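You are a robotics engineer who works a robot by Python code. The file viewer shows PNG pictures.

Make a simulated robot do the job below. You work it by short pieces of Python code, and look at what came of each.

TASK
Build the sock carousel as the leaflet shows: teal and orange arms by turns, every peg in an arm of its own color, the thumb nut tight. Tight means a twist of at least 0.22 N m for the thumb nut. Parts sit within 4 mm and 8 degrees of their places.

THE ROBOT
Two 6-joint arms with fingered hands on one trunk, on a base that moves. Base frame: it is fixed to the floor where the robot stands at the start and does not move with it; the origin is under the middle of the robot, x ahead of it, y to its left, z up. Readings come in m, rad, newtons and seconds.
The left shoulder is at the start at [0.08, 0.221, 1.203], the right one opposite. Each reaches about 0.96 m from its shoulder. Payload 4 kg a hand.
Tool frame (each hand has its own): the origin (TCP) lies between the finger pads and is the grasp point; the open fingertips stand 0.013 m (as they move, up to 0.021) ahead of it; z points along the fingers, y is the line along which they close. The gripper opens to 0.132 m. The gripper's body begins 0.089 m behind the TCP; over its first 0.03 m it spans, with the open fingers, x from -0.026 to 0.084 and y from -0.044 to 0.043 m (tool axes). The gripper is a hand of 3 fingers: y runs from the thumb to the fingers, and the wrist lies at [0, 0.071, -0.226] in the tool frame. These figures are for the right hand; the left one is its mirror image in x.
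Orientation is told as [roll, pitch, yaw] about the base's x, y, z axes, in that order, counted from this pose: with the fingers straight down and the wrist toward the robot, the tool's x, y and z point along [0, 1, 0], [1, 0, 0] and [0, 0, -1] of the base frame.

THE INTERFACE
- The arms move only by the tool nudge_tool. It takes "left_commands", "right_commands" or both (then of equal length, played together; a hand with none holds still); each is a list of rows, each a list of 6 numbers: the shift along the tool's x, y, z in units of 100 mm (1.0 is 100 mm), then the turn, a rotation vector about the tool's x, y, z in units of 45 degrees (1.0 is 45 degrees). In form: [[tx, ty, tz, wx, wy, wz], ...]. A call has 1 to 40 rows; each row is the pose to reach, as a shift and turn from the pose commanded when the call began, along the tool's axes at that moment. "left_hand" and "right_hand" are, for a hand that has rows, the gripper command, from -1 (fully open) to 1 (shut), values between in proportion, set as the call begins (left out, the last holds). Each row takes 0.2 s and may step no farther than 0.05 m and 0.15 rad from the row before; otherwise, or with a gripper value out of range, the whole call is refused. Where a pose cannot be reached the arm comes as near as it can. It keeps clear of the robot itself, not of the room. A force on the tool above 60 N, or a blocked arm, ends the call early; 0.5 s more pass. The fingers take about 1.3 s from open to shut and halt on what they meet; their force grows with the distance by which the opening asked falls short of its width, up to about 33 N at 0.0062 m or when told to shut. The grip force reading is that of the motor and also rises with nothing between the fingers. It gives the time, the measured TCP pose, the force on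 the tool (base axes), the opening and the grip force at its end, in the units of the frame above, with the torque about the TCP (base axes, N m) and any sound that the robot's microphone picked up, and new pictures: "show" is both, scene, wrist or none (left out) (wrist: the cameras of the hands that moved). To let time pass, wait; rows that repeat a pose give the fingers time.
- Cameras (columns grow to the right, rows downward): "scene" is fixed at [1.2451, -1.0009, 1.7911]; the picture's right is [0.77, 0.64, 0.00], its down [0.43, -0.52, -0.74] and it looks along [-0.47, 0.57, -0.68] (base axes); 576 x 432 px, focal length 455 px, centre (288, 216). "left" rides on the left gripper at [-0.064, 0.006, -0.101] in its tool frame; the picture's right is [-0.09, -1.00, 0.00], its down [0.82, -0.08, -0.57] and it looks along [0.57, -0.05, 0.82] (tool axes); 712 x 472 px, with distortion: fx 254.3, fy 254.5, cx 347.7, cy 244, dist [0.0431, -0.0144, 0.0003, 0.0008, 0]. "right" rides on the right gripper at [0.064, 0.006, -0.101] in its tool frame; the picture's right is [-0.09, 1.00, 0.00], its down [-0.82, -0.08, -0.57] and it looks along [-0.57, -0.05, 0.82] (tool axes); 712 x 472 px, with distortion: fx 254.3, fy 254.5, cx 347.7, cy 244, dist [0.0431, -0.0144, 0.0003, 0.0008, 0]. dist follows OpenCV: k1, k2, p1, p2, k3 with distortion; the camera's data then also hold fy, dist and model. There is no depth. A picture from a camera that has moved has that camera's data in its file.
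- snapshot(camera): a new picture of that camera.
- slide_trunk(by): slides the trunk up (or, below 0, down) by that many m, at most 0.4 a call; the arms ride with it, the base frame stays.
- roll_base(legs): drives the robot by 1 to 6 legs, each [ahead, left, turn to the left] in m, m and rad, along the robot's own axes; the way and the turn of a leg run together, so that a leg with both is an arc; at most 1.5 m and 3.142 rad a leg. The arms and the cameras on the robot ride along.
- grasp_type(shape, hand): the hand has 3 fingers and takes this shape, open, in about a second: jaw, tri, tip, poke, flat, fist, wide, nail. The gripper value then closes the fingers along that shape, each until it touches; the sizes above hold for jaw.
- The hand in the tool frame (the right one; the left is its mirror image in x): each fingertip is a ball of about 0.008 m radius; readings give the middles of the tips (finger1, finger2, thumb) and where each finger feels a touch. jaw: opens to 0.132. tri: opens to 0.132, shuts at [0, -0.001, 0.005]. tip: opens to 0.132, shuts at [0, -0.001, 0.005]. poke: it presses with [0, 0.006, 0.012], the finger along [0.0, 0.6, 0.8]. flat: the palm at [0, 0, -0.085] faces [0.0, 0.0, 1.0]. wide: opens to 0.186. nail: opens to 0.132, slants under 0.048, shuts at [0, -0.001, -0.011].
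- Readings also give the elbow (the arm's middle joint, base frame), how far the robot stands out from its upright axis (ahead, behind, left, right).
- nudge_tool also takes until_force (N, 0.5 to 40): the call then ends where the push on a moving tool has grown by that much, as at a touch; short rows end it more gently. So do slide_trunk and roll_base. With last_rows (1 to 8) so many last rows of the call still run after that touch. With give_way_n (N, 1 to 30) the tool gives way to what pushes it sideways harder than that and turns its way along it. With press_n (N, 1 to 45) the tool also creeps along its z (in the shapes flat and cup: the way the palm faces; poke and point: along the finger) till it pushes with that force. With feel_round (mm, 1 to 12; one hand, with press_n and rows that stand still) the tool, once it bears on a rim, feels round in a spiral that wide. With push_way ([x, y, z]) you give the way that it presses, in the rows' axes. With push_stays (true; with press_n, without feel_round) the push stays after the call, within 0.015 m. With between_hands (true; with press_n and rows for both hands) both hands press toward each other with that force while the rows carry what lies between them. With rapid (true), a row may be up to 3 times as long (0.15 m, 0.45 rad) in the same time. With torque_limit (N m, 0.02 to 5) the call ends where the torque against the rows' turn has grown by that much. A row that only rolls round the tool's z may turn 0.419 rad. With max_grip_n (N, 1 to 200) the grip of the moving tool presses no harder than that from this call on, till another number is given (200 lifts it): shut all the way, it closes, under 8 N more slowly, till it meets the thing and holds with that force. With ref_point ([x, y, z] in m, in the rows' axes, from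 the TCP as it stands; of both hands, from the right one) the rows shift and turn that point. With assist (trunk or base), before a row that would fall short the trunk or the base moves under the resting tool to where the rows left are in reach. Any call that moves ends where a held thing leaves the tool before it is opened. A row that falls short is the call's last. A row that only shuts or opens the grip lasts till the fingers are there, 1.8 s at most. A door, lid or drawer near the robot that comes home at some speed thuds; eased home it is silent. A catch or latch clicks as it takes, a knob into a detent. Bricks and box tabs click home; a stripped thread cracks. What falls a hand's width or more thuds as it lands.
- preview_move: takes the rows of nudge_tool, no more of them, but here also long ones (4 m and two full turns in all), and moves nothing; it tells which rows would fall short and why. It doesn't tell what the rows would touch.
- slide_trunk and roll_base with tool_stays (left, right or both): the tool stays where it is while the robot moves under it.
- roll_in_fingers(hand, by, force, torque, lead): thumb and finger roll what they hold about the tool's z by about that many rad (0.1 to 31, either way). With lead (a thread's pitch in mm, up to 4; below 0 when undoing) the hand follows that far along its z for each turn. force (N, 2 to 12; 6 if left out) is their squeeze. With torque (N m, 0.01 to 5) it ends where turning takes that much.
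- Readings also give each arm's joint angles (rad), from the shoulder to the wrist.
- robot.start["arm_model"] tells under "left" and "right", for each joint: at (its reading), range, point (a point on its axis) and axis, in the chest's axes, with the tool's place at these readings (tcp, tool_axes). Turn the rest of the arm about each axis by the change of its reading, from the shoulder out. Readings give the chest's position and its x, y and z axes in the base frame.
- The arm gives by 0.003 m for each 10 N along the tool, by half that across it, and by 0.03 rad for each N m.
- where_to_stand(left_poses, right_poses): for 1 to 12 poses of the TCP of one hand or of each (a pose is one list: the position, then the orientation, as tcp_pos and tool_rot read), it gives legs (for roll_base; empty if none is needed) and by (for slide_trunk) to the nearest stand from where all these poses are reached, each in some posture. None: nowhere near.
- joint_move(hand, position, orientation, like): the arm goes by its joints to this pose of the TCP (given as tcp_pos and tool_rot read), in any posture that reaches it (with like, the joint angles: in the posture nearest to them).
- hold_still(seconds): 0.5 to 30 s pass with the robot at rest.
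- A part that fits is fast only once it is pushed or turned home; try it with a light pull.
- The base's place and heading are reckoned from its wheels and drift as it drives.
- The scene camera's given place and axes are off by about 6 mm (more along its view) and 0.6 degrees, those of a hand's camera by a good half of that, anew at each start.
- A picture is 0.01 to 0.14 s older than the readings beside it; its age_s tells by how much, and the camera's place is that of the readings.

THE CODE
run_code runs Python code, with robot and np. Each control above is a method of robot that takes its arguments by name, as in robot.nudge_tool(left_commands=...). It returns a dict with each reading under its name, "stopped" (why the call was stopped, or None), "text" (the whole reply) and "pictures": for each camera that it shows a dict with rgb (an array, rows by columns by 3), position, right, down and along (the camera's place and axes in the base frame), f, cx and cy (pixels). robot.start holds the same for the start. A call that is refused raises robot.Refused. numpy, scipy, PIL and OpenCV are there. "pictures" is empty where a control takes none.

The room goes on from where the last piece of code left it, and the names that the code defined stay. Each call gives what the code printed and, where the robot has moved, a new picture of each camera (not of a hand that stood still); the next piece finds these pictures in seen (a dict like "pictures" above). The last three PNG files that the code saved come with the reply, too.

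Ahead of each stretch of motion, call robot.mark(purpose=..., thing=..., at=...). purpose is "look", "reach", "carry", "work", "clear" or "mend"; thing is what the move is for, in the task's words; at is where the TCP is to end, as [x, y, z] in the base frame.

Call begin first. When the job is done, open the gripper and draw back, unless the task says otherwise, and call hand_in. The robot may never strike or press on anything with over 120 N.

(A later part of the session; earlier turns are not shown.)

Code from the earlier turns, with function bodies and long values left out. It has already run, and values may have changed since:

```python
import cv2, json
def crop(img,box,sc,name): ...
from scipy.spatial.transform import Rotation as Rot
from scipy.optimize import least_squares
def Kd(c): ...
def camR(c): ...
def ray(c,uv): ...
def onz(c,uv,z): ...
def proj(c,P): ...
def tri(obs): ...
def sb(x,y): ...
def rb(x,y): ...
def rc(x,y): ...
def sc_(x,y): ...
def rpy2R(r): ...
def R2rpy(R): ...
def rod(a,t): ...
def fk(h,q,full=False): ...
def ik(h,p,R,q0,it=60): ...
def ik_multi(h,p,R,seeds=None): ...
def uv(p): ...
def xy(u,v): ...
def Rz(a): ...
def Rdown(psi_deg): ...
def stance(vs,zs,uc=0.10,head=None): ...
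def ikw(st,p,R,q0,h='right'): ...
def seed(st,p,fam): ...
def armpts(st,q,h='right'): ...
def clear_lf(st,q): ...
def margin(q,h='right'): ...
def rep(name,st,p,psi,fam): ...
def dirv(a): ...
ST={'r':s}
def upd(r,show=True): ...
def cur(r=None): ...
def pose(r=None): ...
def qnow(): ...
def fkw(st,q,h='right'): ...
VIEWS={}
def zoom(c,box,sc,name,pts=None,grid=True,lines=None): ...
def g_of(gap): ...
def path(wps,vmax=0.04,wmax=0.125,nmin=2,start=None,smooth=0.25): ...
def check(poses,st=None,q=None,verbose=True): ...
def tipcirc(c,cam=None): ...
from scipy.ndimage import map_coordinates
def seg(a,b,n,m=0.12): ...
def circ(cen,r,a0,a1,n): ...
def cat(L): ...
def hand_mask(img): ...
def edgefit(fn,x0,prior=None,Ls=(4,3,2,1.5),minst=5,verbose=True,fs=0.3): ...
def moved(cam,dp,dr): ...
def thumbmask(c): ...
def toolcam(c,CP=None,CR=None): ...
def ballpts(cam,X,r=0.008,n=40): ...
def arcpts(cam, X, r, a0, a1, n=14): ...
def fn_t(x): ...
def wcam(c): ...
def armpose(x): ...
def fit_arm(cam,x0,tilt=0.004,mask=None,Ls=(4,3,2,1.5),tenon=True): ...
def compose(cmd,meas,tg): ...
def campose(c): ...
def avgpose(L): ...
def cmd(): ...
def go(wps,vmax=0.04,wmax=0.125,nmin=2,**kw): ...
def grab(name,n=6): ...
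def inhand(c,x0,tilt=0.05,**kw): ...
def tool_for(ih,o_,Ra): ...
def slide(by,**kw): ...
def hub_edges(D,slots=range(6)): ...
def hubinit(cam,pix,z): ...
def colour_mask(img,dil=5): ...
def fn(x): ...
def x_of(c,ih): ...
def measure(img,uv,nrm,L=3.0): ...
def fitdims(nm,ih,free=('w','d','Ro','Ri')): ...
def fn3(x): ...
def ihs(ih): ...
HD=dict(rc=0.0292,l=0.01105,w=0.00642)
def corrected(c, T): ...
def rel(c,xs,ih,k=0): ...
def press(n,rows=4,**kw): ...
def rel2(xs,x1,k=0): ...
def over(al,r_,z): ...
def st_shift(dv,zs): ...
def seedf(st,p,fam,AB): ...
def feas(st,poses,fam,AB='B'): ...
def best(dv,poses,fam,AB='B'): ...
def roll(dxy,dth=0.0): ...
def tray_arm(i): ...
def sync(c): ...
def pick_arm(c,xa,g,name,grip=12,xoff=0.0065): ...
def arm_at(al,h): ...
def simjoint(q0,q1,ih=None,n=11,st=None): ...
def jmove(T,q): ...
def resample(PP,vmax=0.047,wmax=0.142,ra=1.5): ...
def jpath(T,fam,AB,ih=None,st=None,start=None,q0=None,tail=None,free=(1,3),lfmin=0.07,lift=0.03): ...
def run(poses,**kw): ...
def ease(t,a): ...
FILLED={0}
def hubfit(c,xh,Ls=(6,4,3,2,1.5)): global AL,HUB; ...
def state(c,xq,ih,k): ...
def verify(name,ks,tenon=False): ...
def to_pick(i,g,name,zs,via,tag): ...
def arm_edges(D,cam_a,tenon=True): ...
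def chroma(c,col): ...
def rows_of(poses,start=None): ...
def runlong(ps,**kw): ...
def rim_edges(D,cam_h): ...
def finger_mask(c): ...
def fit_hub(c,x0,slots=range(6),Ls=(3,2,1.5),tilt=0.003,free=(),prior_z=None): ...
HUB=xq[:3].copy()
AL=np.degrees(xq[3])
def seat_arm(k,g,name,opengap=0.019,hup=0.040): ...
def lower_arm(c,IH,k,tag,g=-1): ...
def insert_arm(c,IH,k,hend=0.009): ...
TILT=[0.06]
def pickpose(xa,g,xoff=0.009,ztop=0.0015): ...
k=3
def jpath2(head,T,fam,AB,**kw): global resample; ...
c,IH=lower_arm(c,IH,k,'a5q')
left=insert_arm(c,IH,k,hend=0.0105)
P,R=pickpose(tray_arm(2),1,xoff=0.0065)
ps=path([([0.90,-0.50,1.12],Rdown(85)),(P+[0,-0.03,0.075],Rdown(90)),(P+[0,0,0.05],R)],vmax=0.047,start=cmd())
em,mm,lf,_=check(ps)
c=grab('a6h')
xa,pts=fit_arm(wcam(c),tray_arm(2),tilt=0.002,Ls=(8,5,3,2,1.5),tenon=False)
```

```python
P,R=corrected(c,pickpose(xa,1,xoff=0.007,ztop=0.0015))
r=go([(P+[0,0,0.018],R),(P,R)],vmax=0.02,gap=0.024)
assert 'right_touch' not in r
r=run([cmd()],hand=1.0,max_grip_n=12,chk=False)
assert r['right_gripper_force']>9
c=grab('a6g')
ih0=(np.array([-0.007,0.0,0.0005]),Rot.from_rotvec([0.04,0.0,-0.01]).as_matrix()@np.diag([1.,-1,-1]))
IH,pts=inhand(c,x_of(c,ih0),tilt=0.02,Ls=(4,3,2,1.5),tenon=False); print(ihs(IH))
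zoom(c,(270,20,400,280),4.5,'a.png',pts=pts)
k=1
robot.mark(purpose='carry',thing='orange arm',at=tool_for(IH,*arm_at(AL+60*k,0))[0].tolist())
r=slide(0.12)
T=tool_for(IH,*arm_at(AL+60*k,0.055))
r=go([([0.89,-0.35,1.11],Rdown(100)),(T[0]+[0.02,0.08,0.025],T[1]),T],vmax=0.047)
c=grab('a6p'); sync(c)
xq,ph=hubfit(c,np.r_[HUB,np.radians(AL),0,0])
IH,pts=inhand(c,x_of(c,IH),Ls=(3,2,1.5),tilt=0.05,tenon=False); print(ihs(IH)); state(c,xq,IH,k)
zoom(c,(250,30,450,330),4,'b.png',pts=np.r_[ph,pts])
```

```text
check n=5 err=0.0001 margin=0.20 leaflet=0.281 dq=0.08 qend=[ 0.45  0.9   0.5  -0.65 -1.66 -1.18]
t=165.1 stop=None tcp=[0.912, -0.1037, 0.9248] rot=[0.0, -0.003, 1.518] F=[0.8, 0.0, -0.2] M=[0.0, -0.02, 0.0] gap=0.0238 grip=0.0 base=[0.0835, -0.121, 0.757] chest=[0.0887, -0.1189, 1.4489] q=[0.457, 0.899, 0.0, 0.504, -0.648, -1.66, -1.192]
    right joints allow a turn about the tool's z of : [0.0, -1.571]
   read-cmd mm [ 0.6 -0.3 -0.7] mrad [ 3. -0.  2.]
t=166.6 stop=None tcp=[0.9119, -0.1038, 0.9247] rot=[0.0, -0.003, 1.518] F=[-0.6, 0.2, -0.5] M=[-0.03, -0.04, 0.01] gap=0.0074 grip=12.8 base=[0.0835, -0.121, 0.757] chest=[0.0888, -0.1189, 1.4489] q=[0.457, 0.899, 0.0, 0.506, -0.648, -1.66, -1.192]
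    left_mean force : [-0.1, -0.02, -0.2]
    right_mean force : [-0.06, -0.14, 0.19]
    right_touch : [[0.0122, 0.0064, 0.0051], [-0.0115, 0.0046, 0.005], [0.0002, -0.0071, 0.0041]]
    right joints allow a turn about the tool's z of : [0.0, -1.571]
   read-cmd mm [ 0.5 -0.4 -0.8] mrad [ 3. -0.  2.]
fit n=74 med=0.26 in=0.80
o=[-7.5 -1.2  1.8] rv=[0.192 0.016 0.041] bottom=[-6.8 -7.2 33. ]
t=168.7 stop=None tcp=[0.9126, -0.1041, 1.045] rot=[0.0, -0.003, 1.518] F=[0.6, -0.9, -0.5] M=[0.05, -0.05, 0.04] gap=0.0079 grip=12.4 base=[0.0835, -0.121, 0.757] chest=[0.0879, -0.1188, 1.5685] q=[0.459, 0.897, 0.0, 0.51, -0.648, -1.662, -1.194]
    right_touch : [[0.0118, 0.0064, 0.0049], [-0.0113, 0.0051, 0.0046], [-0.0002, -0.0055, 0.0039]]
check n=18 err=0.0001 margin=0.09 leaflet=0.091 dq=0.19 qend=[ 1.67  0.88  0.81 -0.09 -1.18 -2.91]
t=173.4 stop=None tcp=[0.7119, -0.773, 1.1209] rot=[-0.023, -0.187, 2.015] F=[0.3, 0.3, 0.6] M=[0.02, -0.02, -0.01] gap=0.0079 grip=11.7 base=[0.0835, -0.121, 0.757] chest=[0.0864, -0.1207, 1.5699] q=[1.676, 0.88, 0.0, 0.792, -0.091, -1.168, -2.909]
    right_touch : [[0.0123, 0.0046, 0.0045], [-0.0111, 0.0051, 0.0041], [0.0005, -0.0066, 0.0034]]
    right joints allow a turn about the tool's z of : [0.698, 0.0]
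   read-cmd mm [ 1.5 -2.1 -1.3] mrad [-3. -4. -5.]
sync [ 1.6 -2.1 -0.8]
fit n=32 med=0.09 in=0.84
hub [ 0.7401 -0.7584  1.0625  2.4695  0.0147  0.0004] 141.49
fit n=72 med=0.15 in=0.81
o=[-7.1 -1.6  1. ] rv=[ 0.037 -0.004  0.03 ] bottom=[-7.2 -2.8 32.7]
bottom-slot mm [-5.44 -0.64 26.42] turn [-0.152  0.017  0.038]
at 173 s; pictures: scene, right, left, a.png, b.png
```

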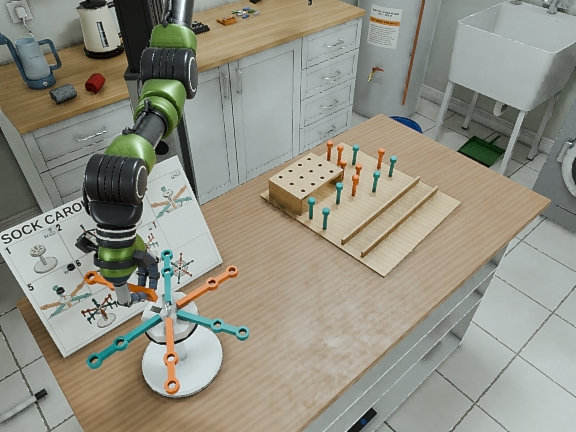

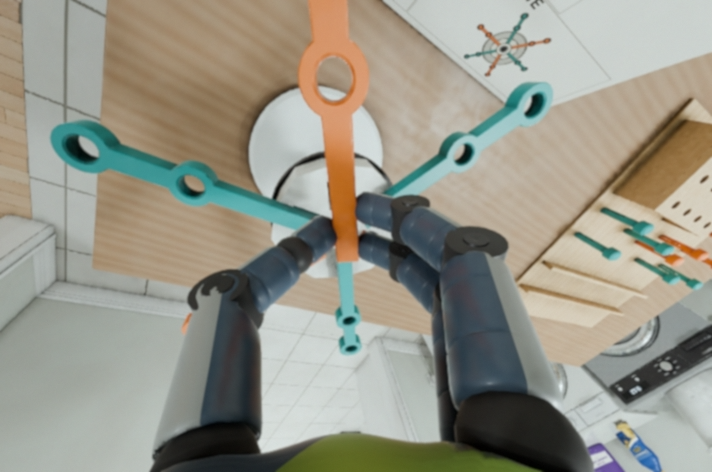

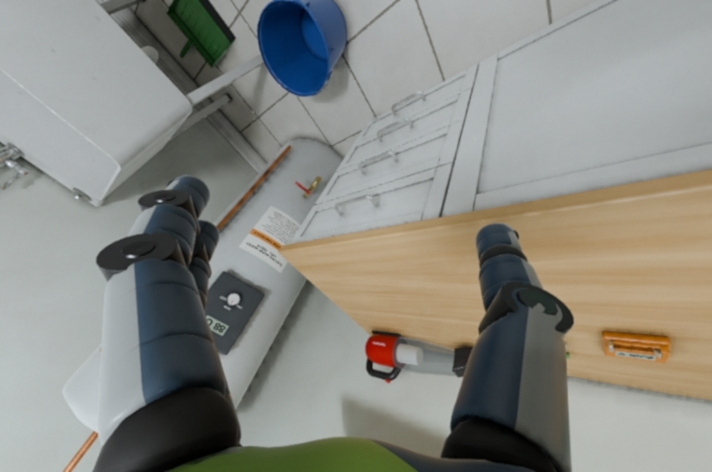

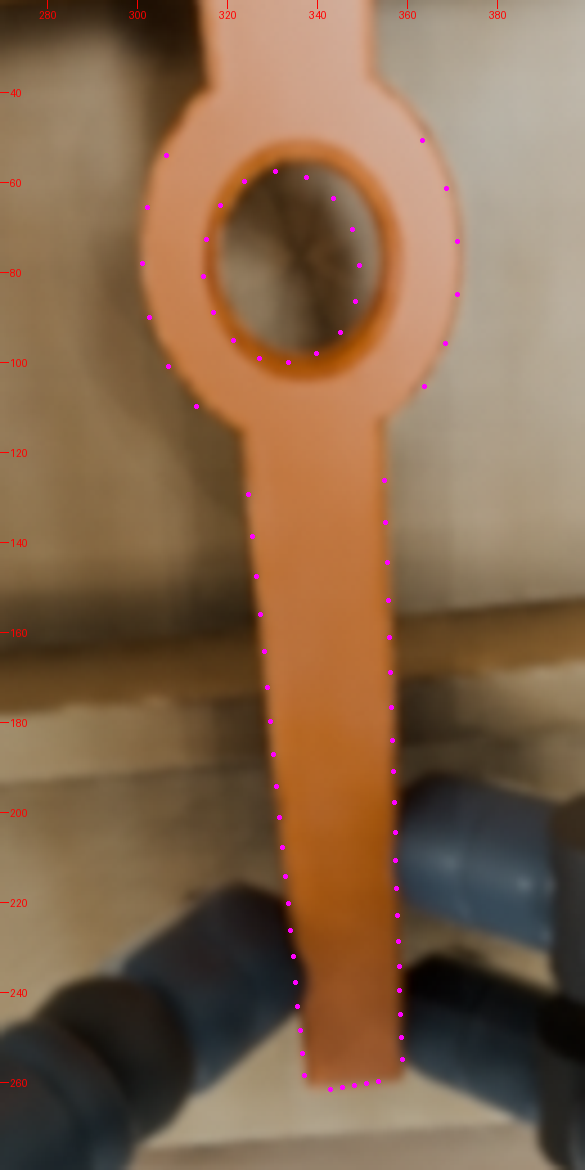

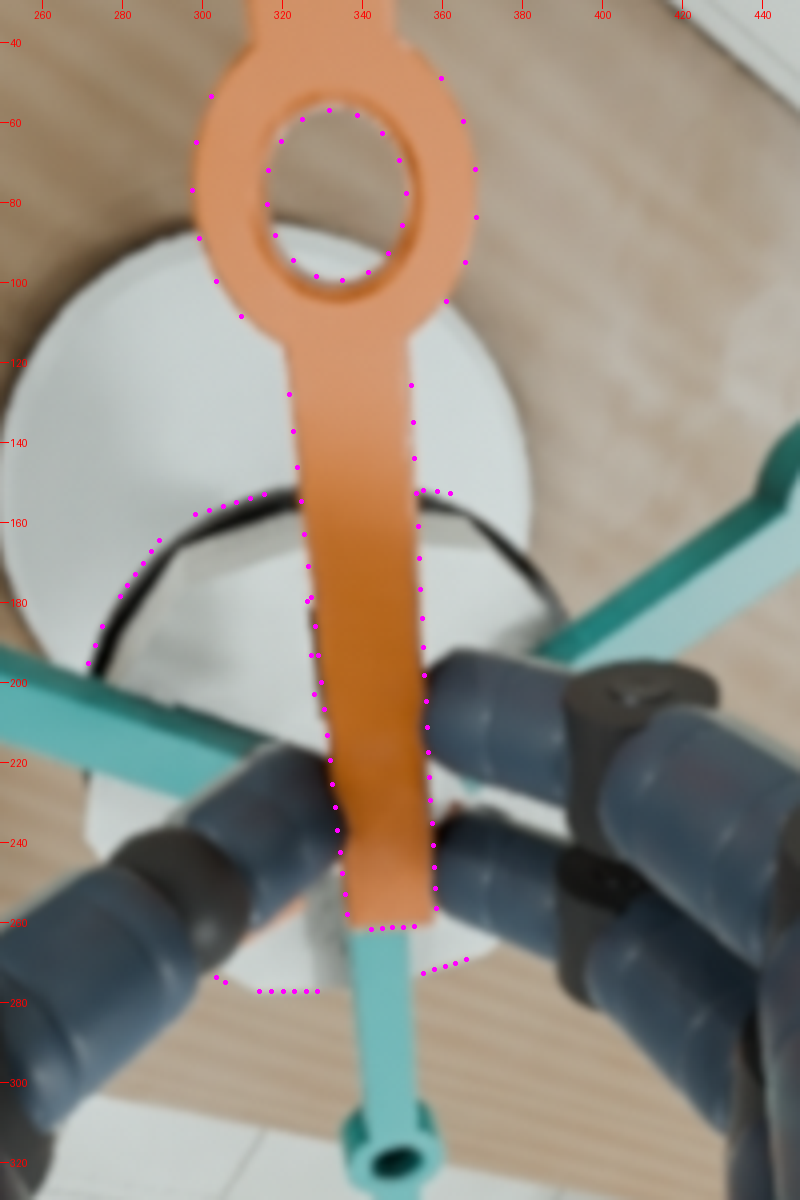

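```python
HUB=np.array([0.7447,-0.7555,1.0538]); AL=143.1
cam=wcam(c); o_,Ra=armpose(np.r_[HUB,np.radians(AL),0,0]); X,T_=rim_edges(HD,Ra.T@(cam['position']-o_))
zoom(c,(255,135,405,290),7,'a.png',pts=proj(cam,X@Ra.T+o_))
xq,ph=fit_hub(c,np.r_[HUB,np.radians(AL),0,0],slots=[],Ls=(2,1.5,1.5),prior_z=0.001); print(xq)
zoom(c,(255,135,405,290),7,'b.png',pts=ph)
IH,pts=inhand(c,x_of(c,IH),Ls=(2,1.5,1.5),tilt=0.1,tenon=False); print(ihs(IH))
zoom(c,(290,35,380,120),10,'c.png',pts=pts)
```

```text
fit n=21 med=0.02 in=0.95
[ 0.743  -0.7557  1.0578  2.5088  0.0001  0.0003]
fit n=71 med=0.15 in=0.79
o=[-7.1 -1.6  1. ] rv=[ 0.041 -0.006  0.03 ] bottom=[-7.3 -2.9 32.7]
at 173 s; pictures: a.png, b.png, c.png
```

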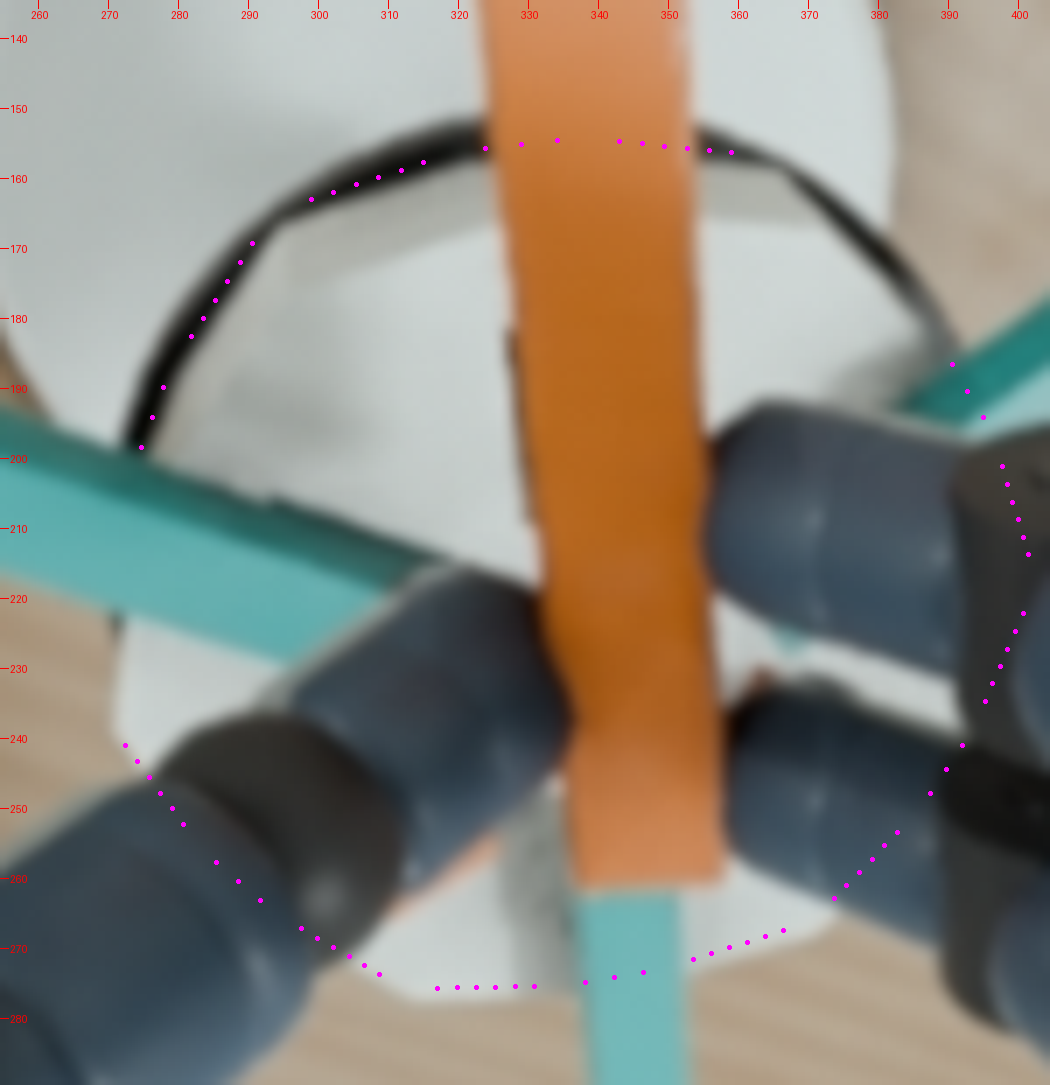

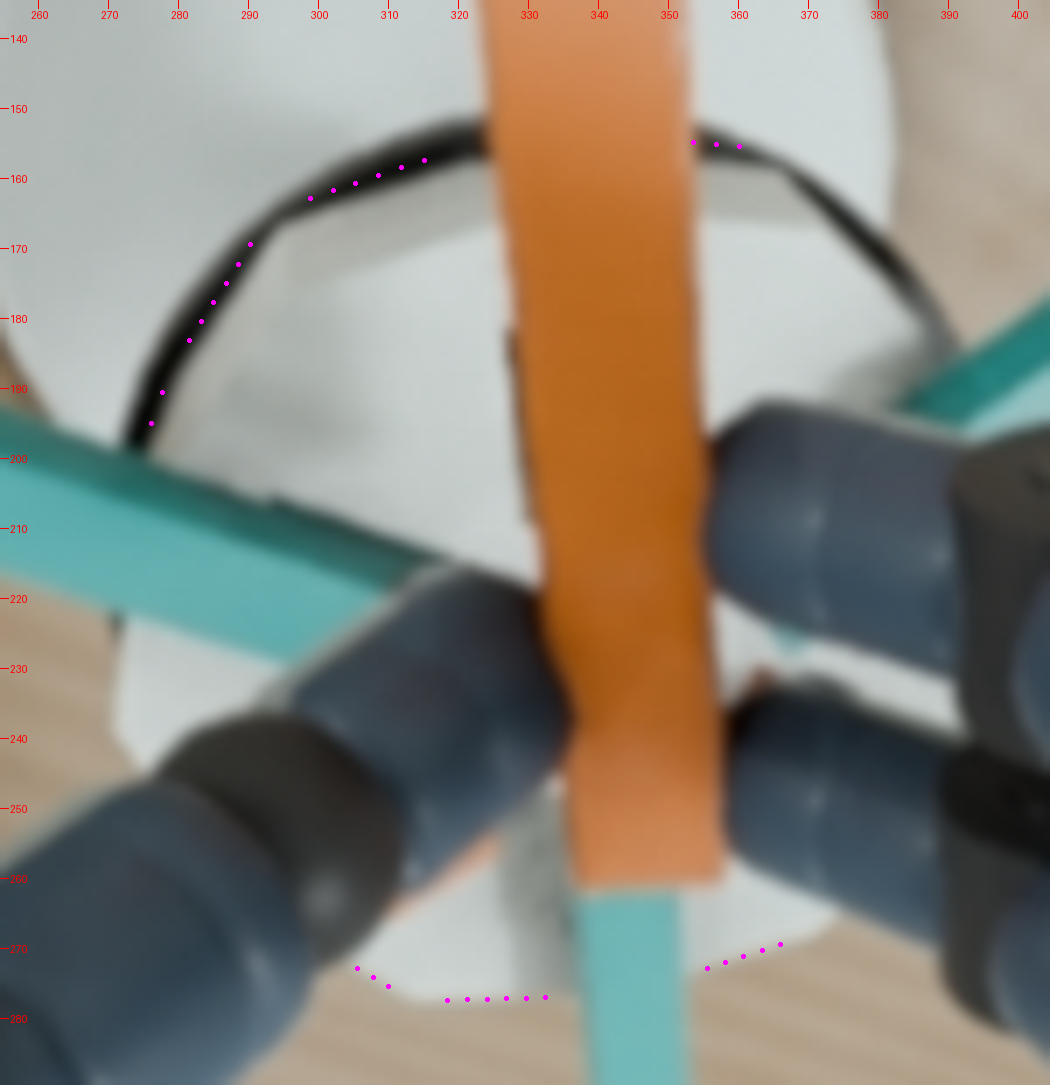

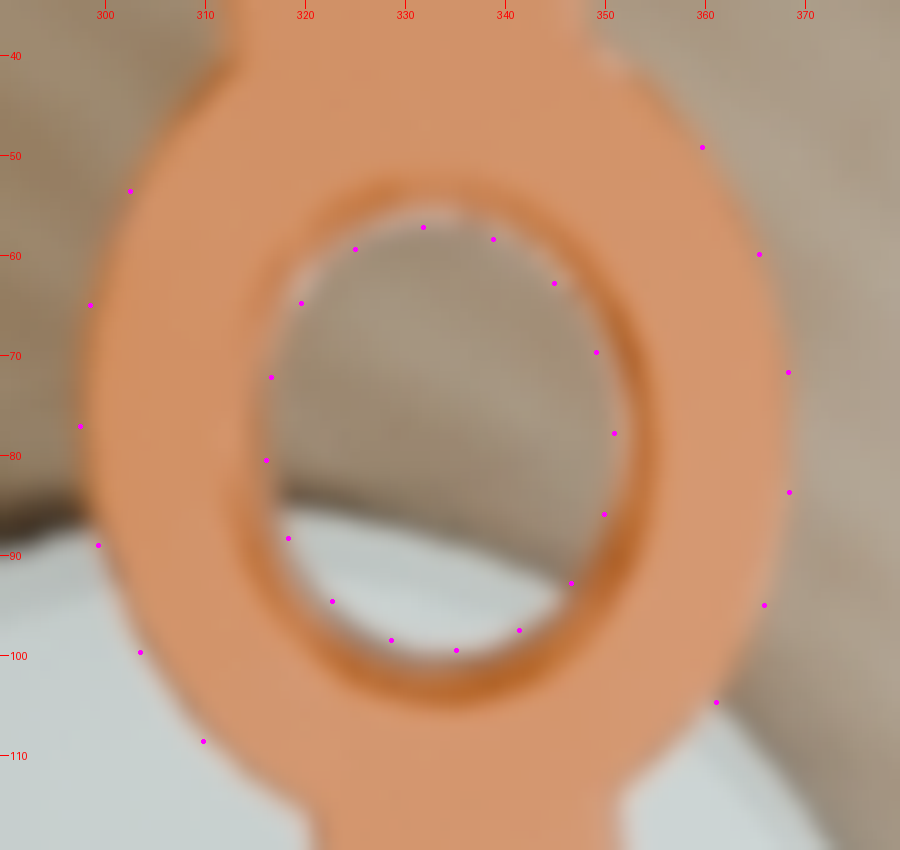

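```python
def measure_pol(img,uv,nrm,L):
    lin=((img/255.)**2.0).mean(2)*255; ts=np.arange(-L-1,L+1.01,0.25); tang=np.c_[-nrm[:,1],nrm[:,0]]; prof=0
    for o_ in (-1,0,1):
        XY=uv[:,None,:]+ts[None,:,None]*nrm[:,None,:]+o_*0.7*tang[:,None,:]; prof=prof+map_coordinates(lin,[XY[...,1],XY[...,0]],order=1,mode='nearest')/3
    g=np.maximum(prof[:,6:]-prof[:,:-6],0)/1.5; tg=ts[3:-3]; gw=g*np.exp(-0.5*(tg/L)**2); off=np.zeros(len(uv));st=np.zeros(len(uv))
    for i in range(len(uv)):
        pk=np.where((g[i,1:-1]>=g[i,:-2])&(g[i,1:-1]>g[i,2:]))[0]+1
        if len(pk)==0: continue
        k=pk[np.argmax(gw[i,pk])]; a,b=max(k-3,0),min(k+4,len(tg)); w=np.maximum(g[i,a:b]-0.8*g[i,k],0); off[i]=(w*tg[a:b]).sum()/w.sum(); st[i]=g[i,k]*1.5
    return off,st,prof
def edgefit(fn,x0,prior=None,Ls=(4,3,2,1.5),minst=5,verbose=True,fs=0.3):
    x=np.array(x0,float)
    for L in Ls:
        obs=[]
        for cam,X,T,mask,*pol in fn(x):
            uv_=proj(cam,X); t=proj(cam,X+1e-4*T)-uv_; t/=np.linalg.norm(t,axis=1)[:,None]; n=np.c_[t[:,1],-t[:,0]]
            if pol: n=n*pol[0]
            off,st,_=(measure_pol if pol else measure)(cam['rgb'].astype(float),uv_,n,L); H_,W_=cam['rgb'].shape[:2]
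            ok=(st>minst)&(uv_[:,0]>4)&(uv_[:,0]<W_-5)&(uv_[:,1]>4)&(uv_[:,1]<H_-5)
            if mask is not None: ok&=~mask[np.clip(uv_[:,1].round().astype(int),0,H_-1),np.clip(uv_[:,0].round().astype(int),0,W_-1)]
            obs.append((uv_+off[:,None]*n,n,ok))
        def res(x):
            out=[((proj(f[0],f[1])-o_[0])*o_[1]).sum(1)[o_[2]] for f,o_ in zip(fn(x),obs)]
            return np.concatenate(out+([prior(x)] if prior else []))
        sol=least_squares(res,x,loss='cauchy',f_scale=fs,x_scale=1e-3); x=sol.x
    n_=sum(o_[2].sum() for o_ in obs); rr=sol.fun[:n_]
    if verbose: print('fit n=%d med=%.2f in=%.2f'%(n_,np.median(np.abs(rr)),np.mean(np.abs(rr)<0.6)))
    ST['J']=sol.jac; ST['used']=np.concatenate([proj(f[0],f[1])[o_[2]] for f,o_ in zip(fn(x),obs)])
    return x
def rim_edges2(D,cam_h):
    V_=[]
    for k in range(6):
        Rk=Rz(k*np.pi/3); V_+=[Rk@[D['ra'],-0.0064,0],Rk@[D['ra'],0.0064,0],Rk@(D['rv']*dirv(30))]
    L=[]
    for a,b in zip(V_,V_[1:]+V_[:1]):
        t=(b-a)/np.linalg.norm(b-a); n=np.array([t[1],-t[0],0]); f=n@(cam_h-(a+b)/2); m=4 if np.linalg.norm(b-a)<0.015 else 8
        if f>0.004: L.append(seg(a-[0,0,D['H']],b-[0,0,D['H']],m,0.2))
        if f<-0.004 or f>0.025: L.append(seg(a,b,m,0.15))
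    return cat(L)
HD.update(Rp=0.0545,Hp=0.024)
def part_mask(img):
    hsv=cv2.cvtColor(img,cv2.COLOR_RGB2HSV).astype(int)
    m=((hsv[...,0]>75)&(hsv[...,0]<98)&(hsv[...,1]>45)&(hsv[...,2]>50))|((hsv[...,0]<15)&(hsv[...,1]>105)&(hsv[...,2]>120))
    m=cv2.morphologyEx(m.astype(np.uint8),cv2.MORPH_OPEN,np.ones((3,3),np.uint8))
    return cv2.dilate(m,np.ones((7,7),np.uint8))>0
def fit_hub(c,x0,slots=range(6),Ls=(3,2,1.5),tilt=0.003,free=(),prior_z=None,plate=True):
    cam=wcam(c); mk=part_mask(c['rgb'])|finger_mask(c); o_,Ra=armpose(x0); ch_=Ra.T@(cam['position']-o_); a0=np.degrees(np.arctan2(ch_[1],ch_[0])); dist=np.hypot(ch_[0],ch_[1])
    def fn(x):
        D=dict(HD); D.update(zip(free,x[6:])); o_,Ra=armpose(x); X,T=rim_edges2(D,ch_); out=[(cam,X@Ra.T+o_,T@Ra.T,mk,1)]
        if len(slots): X,T=hub_edges(D,slots); out.append((cam,X@Ra.T+o_,T@Ra.T,mk))
        if plate and dist>0.075:
            sp=np.degrees(np.arccos(0.055/dist)); X,T=circ([0,0,-D['Hp']],D['Rp'],a0-sp,a0+sp,40); out.append((cam,X@Ra.T+o_,T@Ra.T,mk,-1))
        return out
    x=edgefit(fn,np.r_[x0[:6],[HD[k] for k in free]],prior=lambda x:0.2*np.r_[x[4:6]/tilt,(x[2]-x0[2])/(prior_z or 1)],Ls=Ls,fs=0.2,minst=4)
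    return x,ST['used']
for nm,x0 in [('a3p',np.r_[0.7452,-0.7541,1.0546,2.4963,0,0]),('a3q',np.r_[0.7457,-0.7544,1.0535,2.4948,0,0]),('a3s',np.r_[0.745,-0.7545,1.053,2.498,0,0])]:
    print(nm,fit_hub(VIEWS[nm],x0,[1,3,5],free=('Rp',),Ls=(2,1.5))[0])
xq,ph=fit_hub(c,np.r_[HUB,np.radians(AL),0,0],slots=[],Ls=(4,3,2,1.5)); print(xq)
zoom(c,(255,135,405,290),7,'b.png',pts=ph)
```

```text
fit n=112 med=0.07 in=1.00
a3p [ 0.7452 -0.754   1.0543  2.4969 -0.003   0.0025  0.0542]
fit n=117 med=0.08 in=0.96
a3q [ 0.7457 -0.7545  1.0536  2.494  -0.0002  0.002   0.0542]
fit n=109 med=0.08 in=0.97
a3s [ 0.7449 -0.7546  1.053   2.4979 -0.0013 -0.0004  0.0543]
fit n=88 med=0.09 in=1.00
[ 0.7456 -0.7543  1.0546  2.4994 -0.0017  0.0039]
at 173 s; pictures: b.png
```

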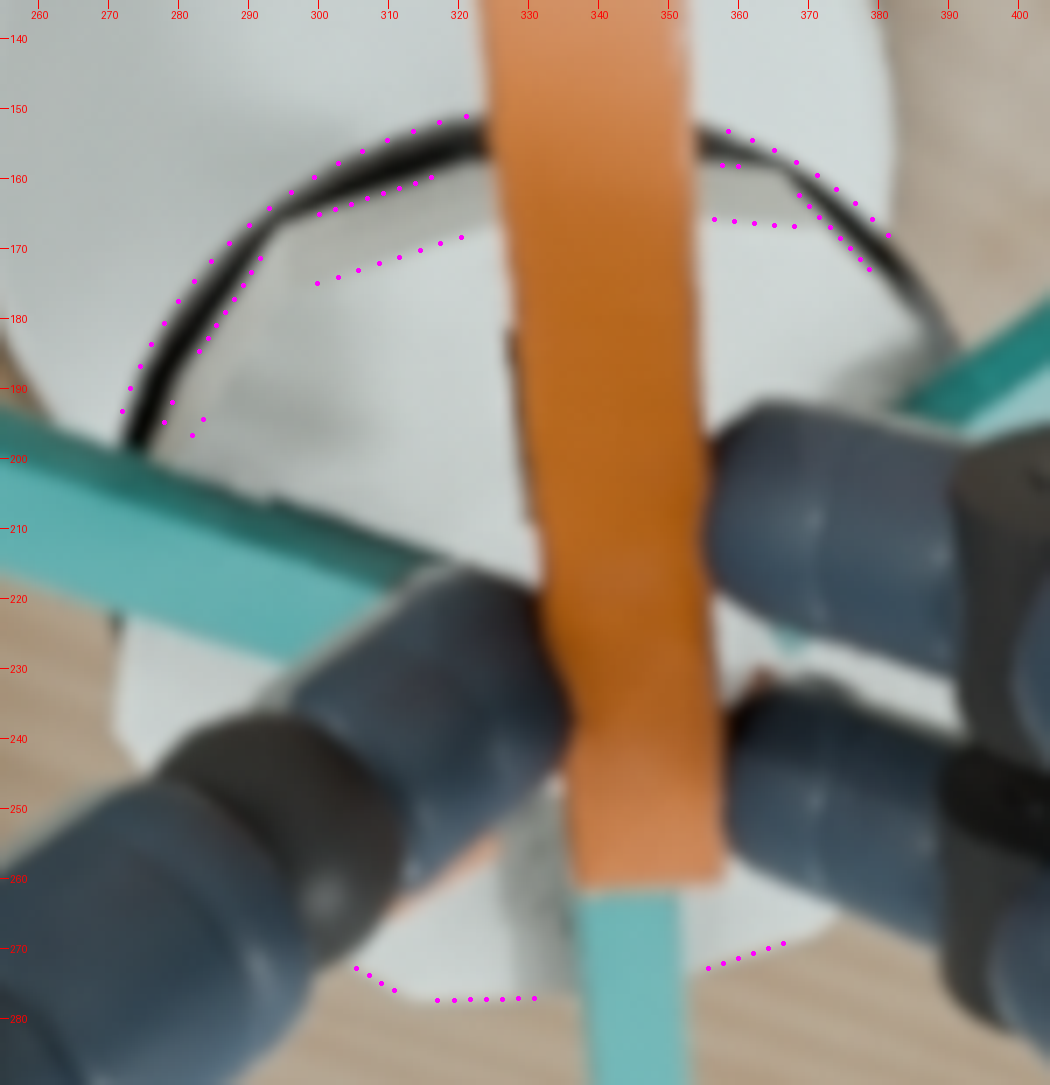

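```python
HD.update(Rp=0.05425); HUB=xq[:3].copy(); AL=np.degrees(xq[3])
IH=(np.array([-0.0071,-0.0016,0.001]),Rot.from_rotvec([0.033,-0.008,0.03]).as_matrix()@np.diag([1.,-1,-1]))
FILLED.add(1)
c,IH2=lower_arm(c,IH,k,'a6q',g=1)
zoom(c,(290,35,380,120),10,'c.png',pts=ST['used'])
```

```text
check n=3 err=0.0000 margin=0.10 leaflet=0.089 dq=0.11 qend=[ 1.64  0.72  0.98 -0.18 -1.06 -2.86]
t=174.5 stop=None tcp=[0.7114, -0.7652, 1.0945] rot=[0.008, -0.038, 2.012] F=[0.2, 0.2, -0.3] M=[0.0, 0.01, 0.0] gap=0.0079 grip=12.1 base=[0.0835, -0.121, 0.757] chest=[0.0862, -0.1205, 1.5699] q=[1.648, 0.719, 0.0, 0.99, -0.171, -1.068, -2.875]
    right_touch : [[0.0121, 0.0041, 0.0046], [-0.0103, 0.0046, 0.0053], [-0.0001, -0.0064, 0.0044]]
    right joints allow a turn about the tool's z of : [1.047, 0.0]
   read-cmd mm [-0.3  2.2  2. ] mrad [4. 3. 6.]
fit n=92 med=0.10 in=1.00
hub [ 0.746  -0.7563  1.0534  2.4952 -0.0002  0.0021] 142.96
fit n=75 med=0.10 in=0.87
o=[-7.  -1.8  0.8] rv=[ 0.032 -0.013  0.033] bottom=[-7.5 -2.8 32.6]
bottom-slot mm [-0.52 -1.8   6.34] turn [-0.003  0.005  0.006]
at 174 s; pictures: scene, right, a.png, c.png
```

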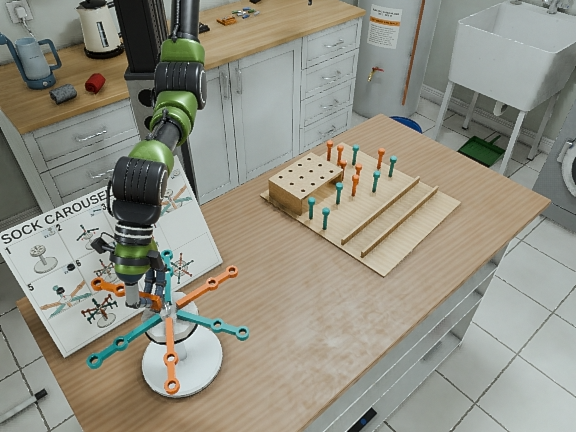

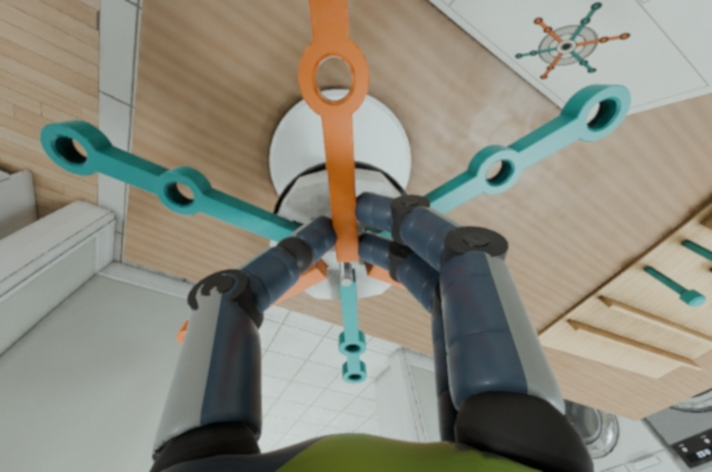

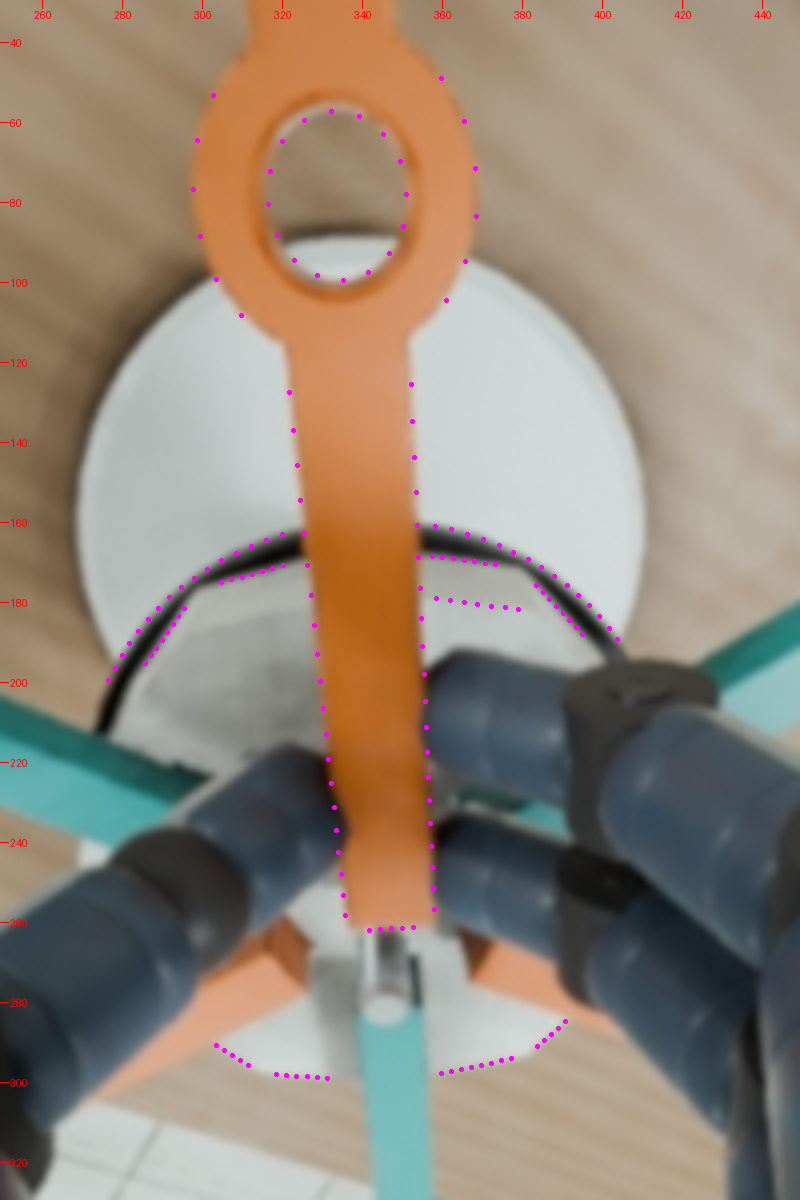

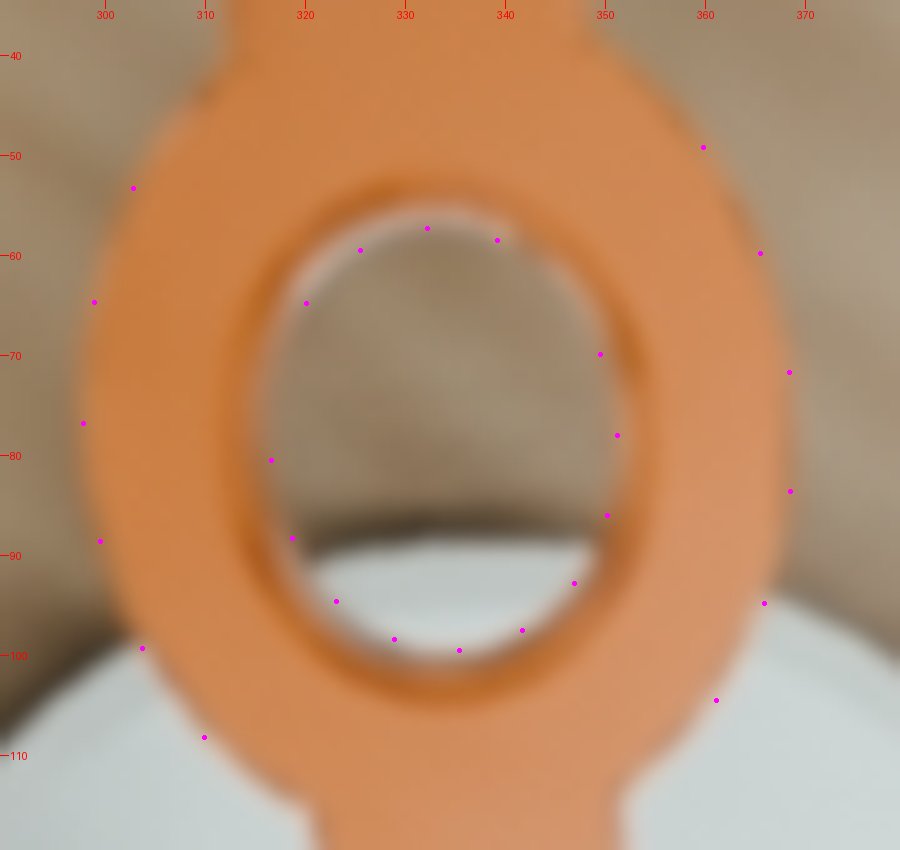

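```python
IH=IH2
left=insert_arm(c,IH,k,hend=0.010)
if left<0.003:
    seat_arm(k,1,'orange arm',opengap=0.018,hup=0.041)
```

```text
check n=8 err=0.0000 margin=0.15 leaflet=0.088 dq=0.03 qend=[ 1.64  0.73  0.93 -0.2  -1.01 -2.84]
t=176.5 stop=None tcp=[0.7112, -0.767, 1.0763] rot=[0.009, -0.037, 2.003] F=[0.5, -0.1, -0.5] M=[0.0, 0.01, 0.0] gap=0.0079 grip=12.1 base=[0.0835, -0.121, 0.757] chest=[0.0863, -0.1204, 1.5699] q=[1.649, 0.728, 0.0, 0.927, -0.183, -1.016, -2.854]
    right_touch : [[0.0121, 0.0048, 0.0052], [-0.0101, 0.0038, 0.005], [0.0, -0.0071, 0.0043]]
    right joints allow a turn about the tool's z of : [0.873, 0.0]
   read-cmd mm [-0.8  2.   0.1] mrad [ 8. -0.  3.]
left to go mm 0.0
check n=6 err=0.0001 margin=0.16 leaflet=0.085 dq=0.04 qend=[ 1.64  0.71  1.01 -0.21 -1.05 -2.81]
t=178.8 stop=None tcp=[0.7137, -0.7681, 1.0949] rot=[0.002, -0.006, 1.977] F=[0.4, -0.1, -0.2] M=[0.0, -0.03, -0.01] gap=0.0171 grip=0.1 base=[0.0835, -0.121, 0.757] chest=[0.0863, -0.1203, 1.5699] q=[1.642, 0.709, 0.0, 1.007, -0.206, -1.051, -2.822]
    right joints allow a turn about the tool's z of : [1.047, 0.0]
   read-cmd mm [-0.8  1.5  0.5] mrad [5. 4. 5.]
check n=10 err=0.0000 margin=0.19 leaflet=0.082 dq=0.01 qend=[ 1.64  0.71  0.94 -0.22 -0.98 -2.79]
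t=181.7 stop=stopped in row 10 (right hand): the force on the tool changed by as much as was asked; the commanded pose now lies on the row's line, as far along as the tool got tcp=[0.7141, -0.7701, 1.0801] rot=[0.004, -0.006, 1.977] F=[-1.3, 0.0, 1.4] M=[0.05, -0.01, 0.02] gap=0.0001 grip=19.9 base=[0.0835, -0.121, 0.757] chest=[0.0862, -0.1204, 1.5699] q=[1.642, 0.707, 0.0, 0.967, -0.211, -1.011, -2.812]
    right joints allow a turn about the tool's z of : [1.047, 0.0]
    stopped in row 10 (right hand) : the force on the tool changed by as much as was asked; the commanded pose now lies on the row's line, as far along as the tool got
   read-cmd mm [-0.4 -0.5  0. ] mrad [4. 6. 5.]
TCP over hub mm 26.7
at 182 s; pictures: scene, right
```

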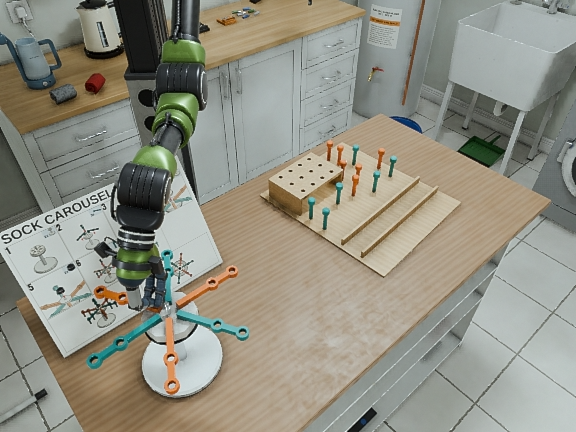

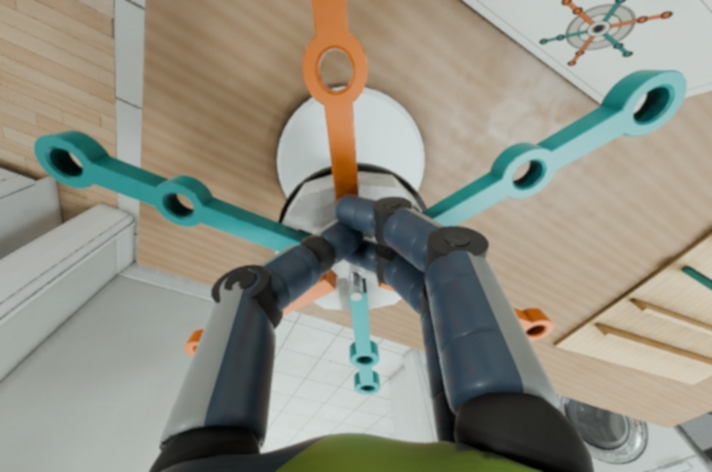

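```python
for nm in VIEWS:
    cam=wcam(VIEWS[nm]); print(nm,cam['position'].round(3),proj(cam,[0.56,-0.14,0.90]).round(0),end=' | ')
def around(nm,P,half,sc,name,pts=None,lines=None):
    c=VIEWS[nm]; u,v=proj(wcam(c),P); box=(int(u-half[0]),int(v-half[1]),int(u+half[0]),int(v+half[1])); zoom(c,box,sc,name,pts=pts,lines=lines)
around('a1l',[0.58,-0.14,0.91],(100,70),6,'a.png')
around('a2g',[0.58,-0.14,0.91],(100,70),6,'b.png')
around('a5g2',[0.58,-0.14,0.91],(110,70),5.5,'c.png')
```

```text
a1h [ 0.951 -0.228  1.146] [338. 356.] | a1m [ 0.965 -0.238  1.07 ] [324. 409.] | a1t [ 0.964 -0.239  1.032] [319. 441.] | a1g [ 0.971 -0.241  1.029] [318. 448.] | a1l [ 0.971 -0.241  1.159] [325. 356.] | a1p [ 0.77  -0.773  1.244] [207. 380.] | a1q [ 0.767 -0.771  1.195] [190. 404.] | a1s [ 0.769 -0.773  1.178] [190. 409.] | a1s2 [ 0.77  -0.773  1.178] [191. 410.] | a1r [ 0.77  -0.773  1.179] [191. 409.] | a1u [ 0.768 -0.779  1.186] [195. 388.] | a1v [ 0.768 -0.779  1.185] [195. 389.] | a2h [0.988 0.078 1.077] [550. 398.] | a2g [0.991 0.079 1.029] [570. 441.] | a2p [ 0.712 -0.765  1.24 ] [814. 129.] | a2q [ 0.714 -0.767  1.197] [827. 144.] | a2v [ 0.712 -0.763  1.186] [789. 158.] | a3h [ 0.841 -0.157  1.079] [ -2186113. -30183677.] | a3g [ 0.84  -0.159  1.031] [ -1031. -18929.] | a3l [ 0.84  -0.159  1.121] [ 352667. 5652882.] | a3p [ 0.736 -0.858  1.238] [468. 374.] | a3q [ 0.731 -0.852  1.2  ] [485. 407.] | a3s [ 0.73  -0.852  1.19 ] [491. 413.] | a4h [ 0.982 -0.05   1.08 ] [453. 401.] | a4g [ 0.981 -0.049  1.03 ] [465. 442.] | a4p [ 0.739 -0.783  1.222] [476. 371.] | a4q [ 0.737 -0.785  1.196] [481. 376.] | a5h [0.989 0.015 1.075] [494. 381.] | a5g [0.991 0.014 1.028] [509. 418.] | a5g2 [0.994 0.023 1.026] [473. 428.] | a5p [ 0.715 -0.732  1.229] [ 1471477. -3011110.] | a5q [ 0.715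 -0.728  1.191] [ 39412. -73972.] | a6h [ 0.845 -0.092  1.079] [-27086977. -97736557.] | a6g [ 0.844 -0.094  1.031] [ -7956. -28396.] | a6p [ 0.655 -0.816  1.225] [696. 162.] | a6q [ 0.65  -0.794  1.199] [809. 195.] |
at 182 s; pictures: a.png, b.png, c.png
```

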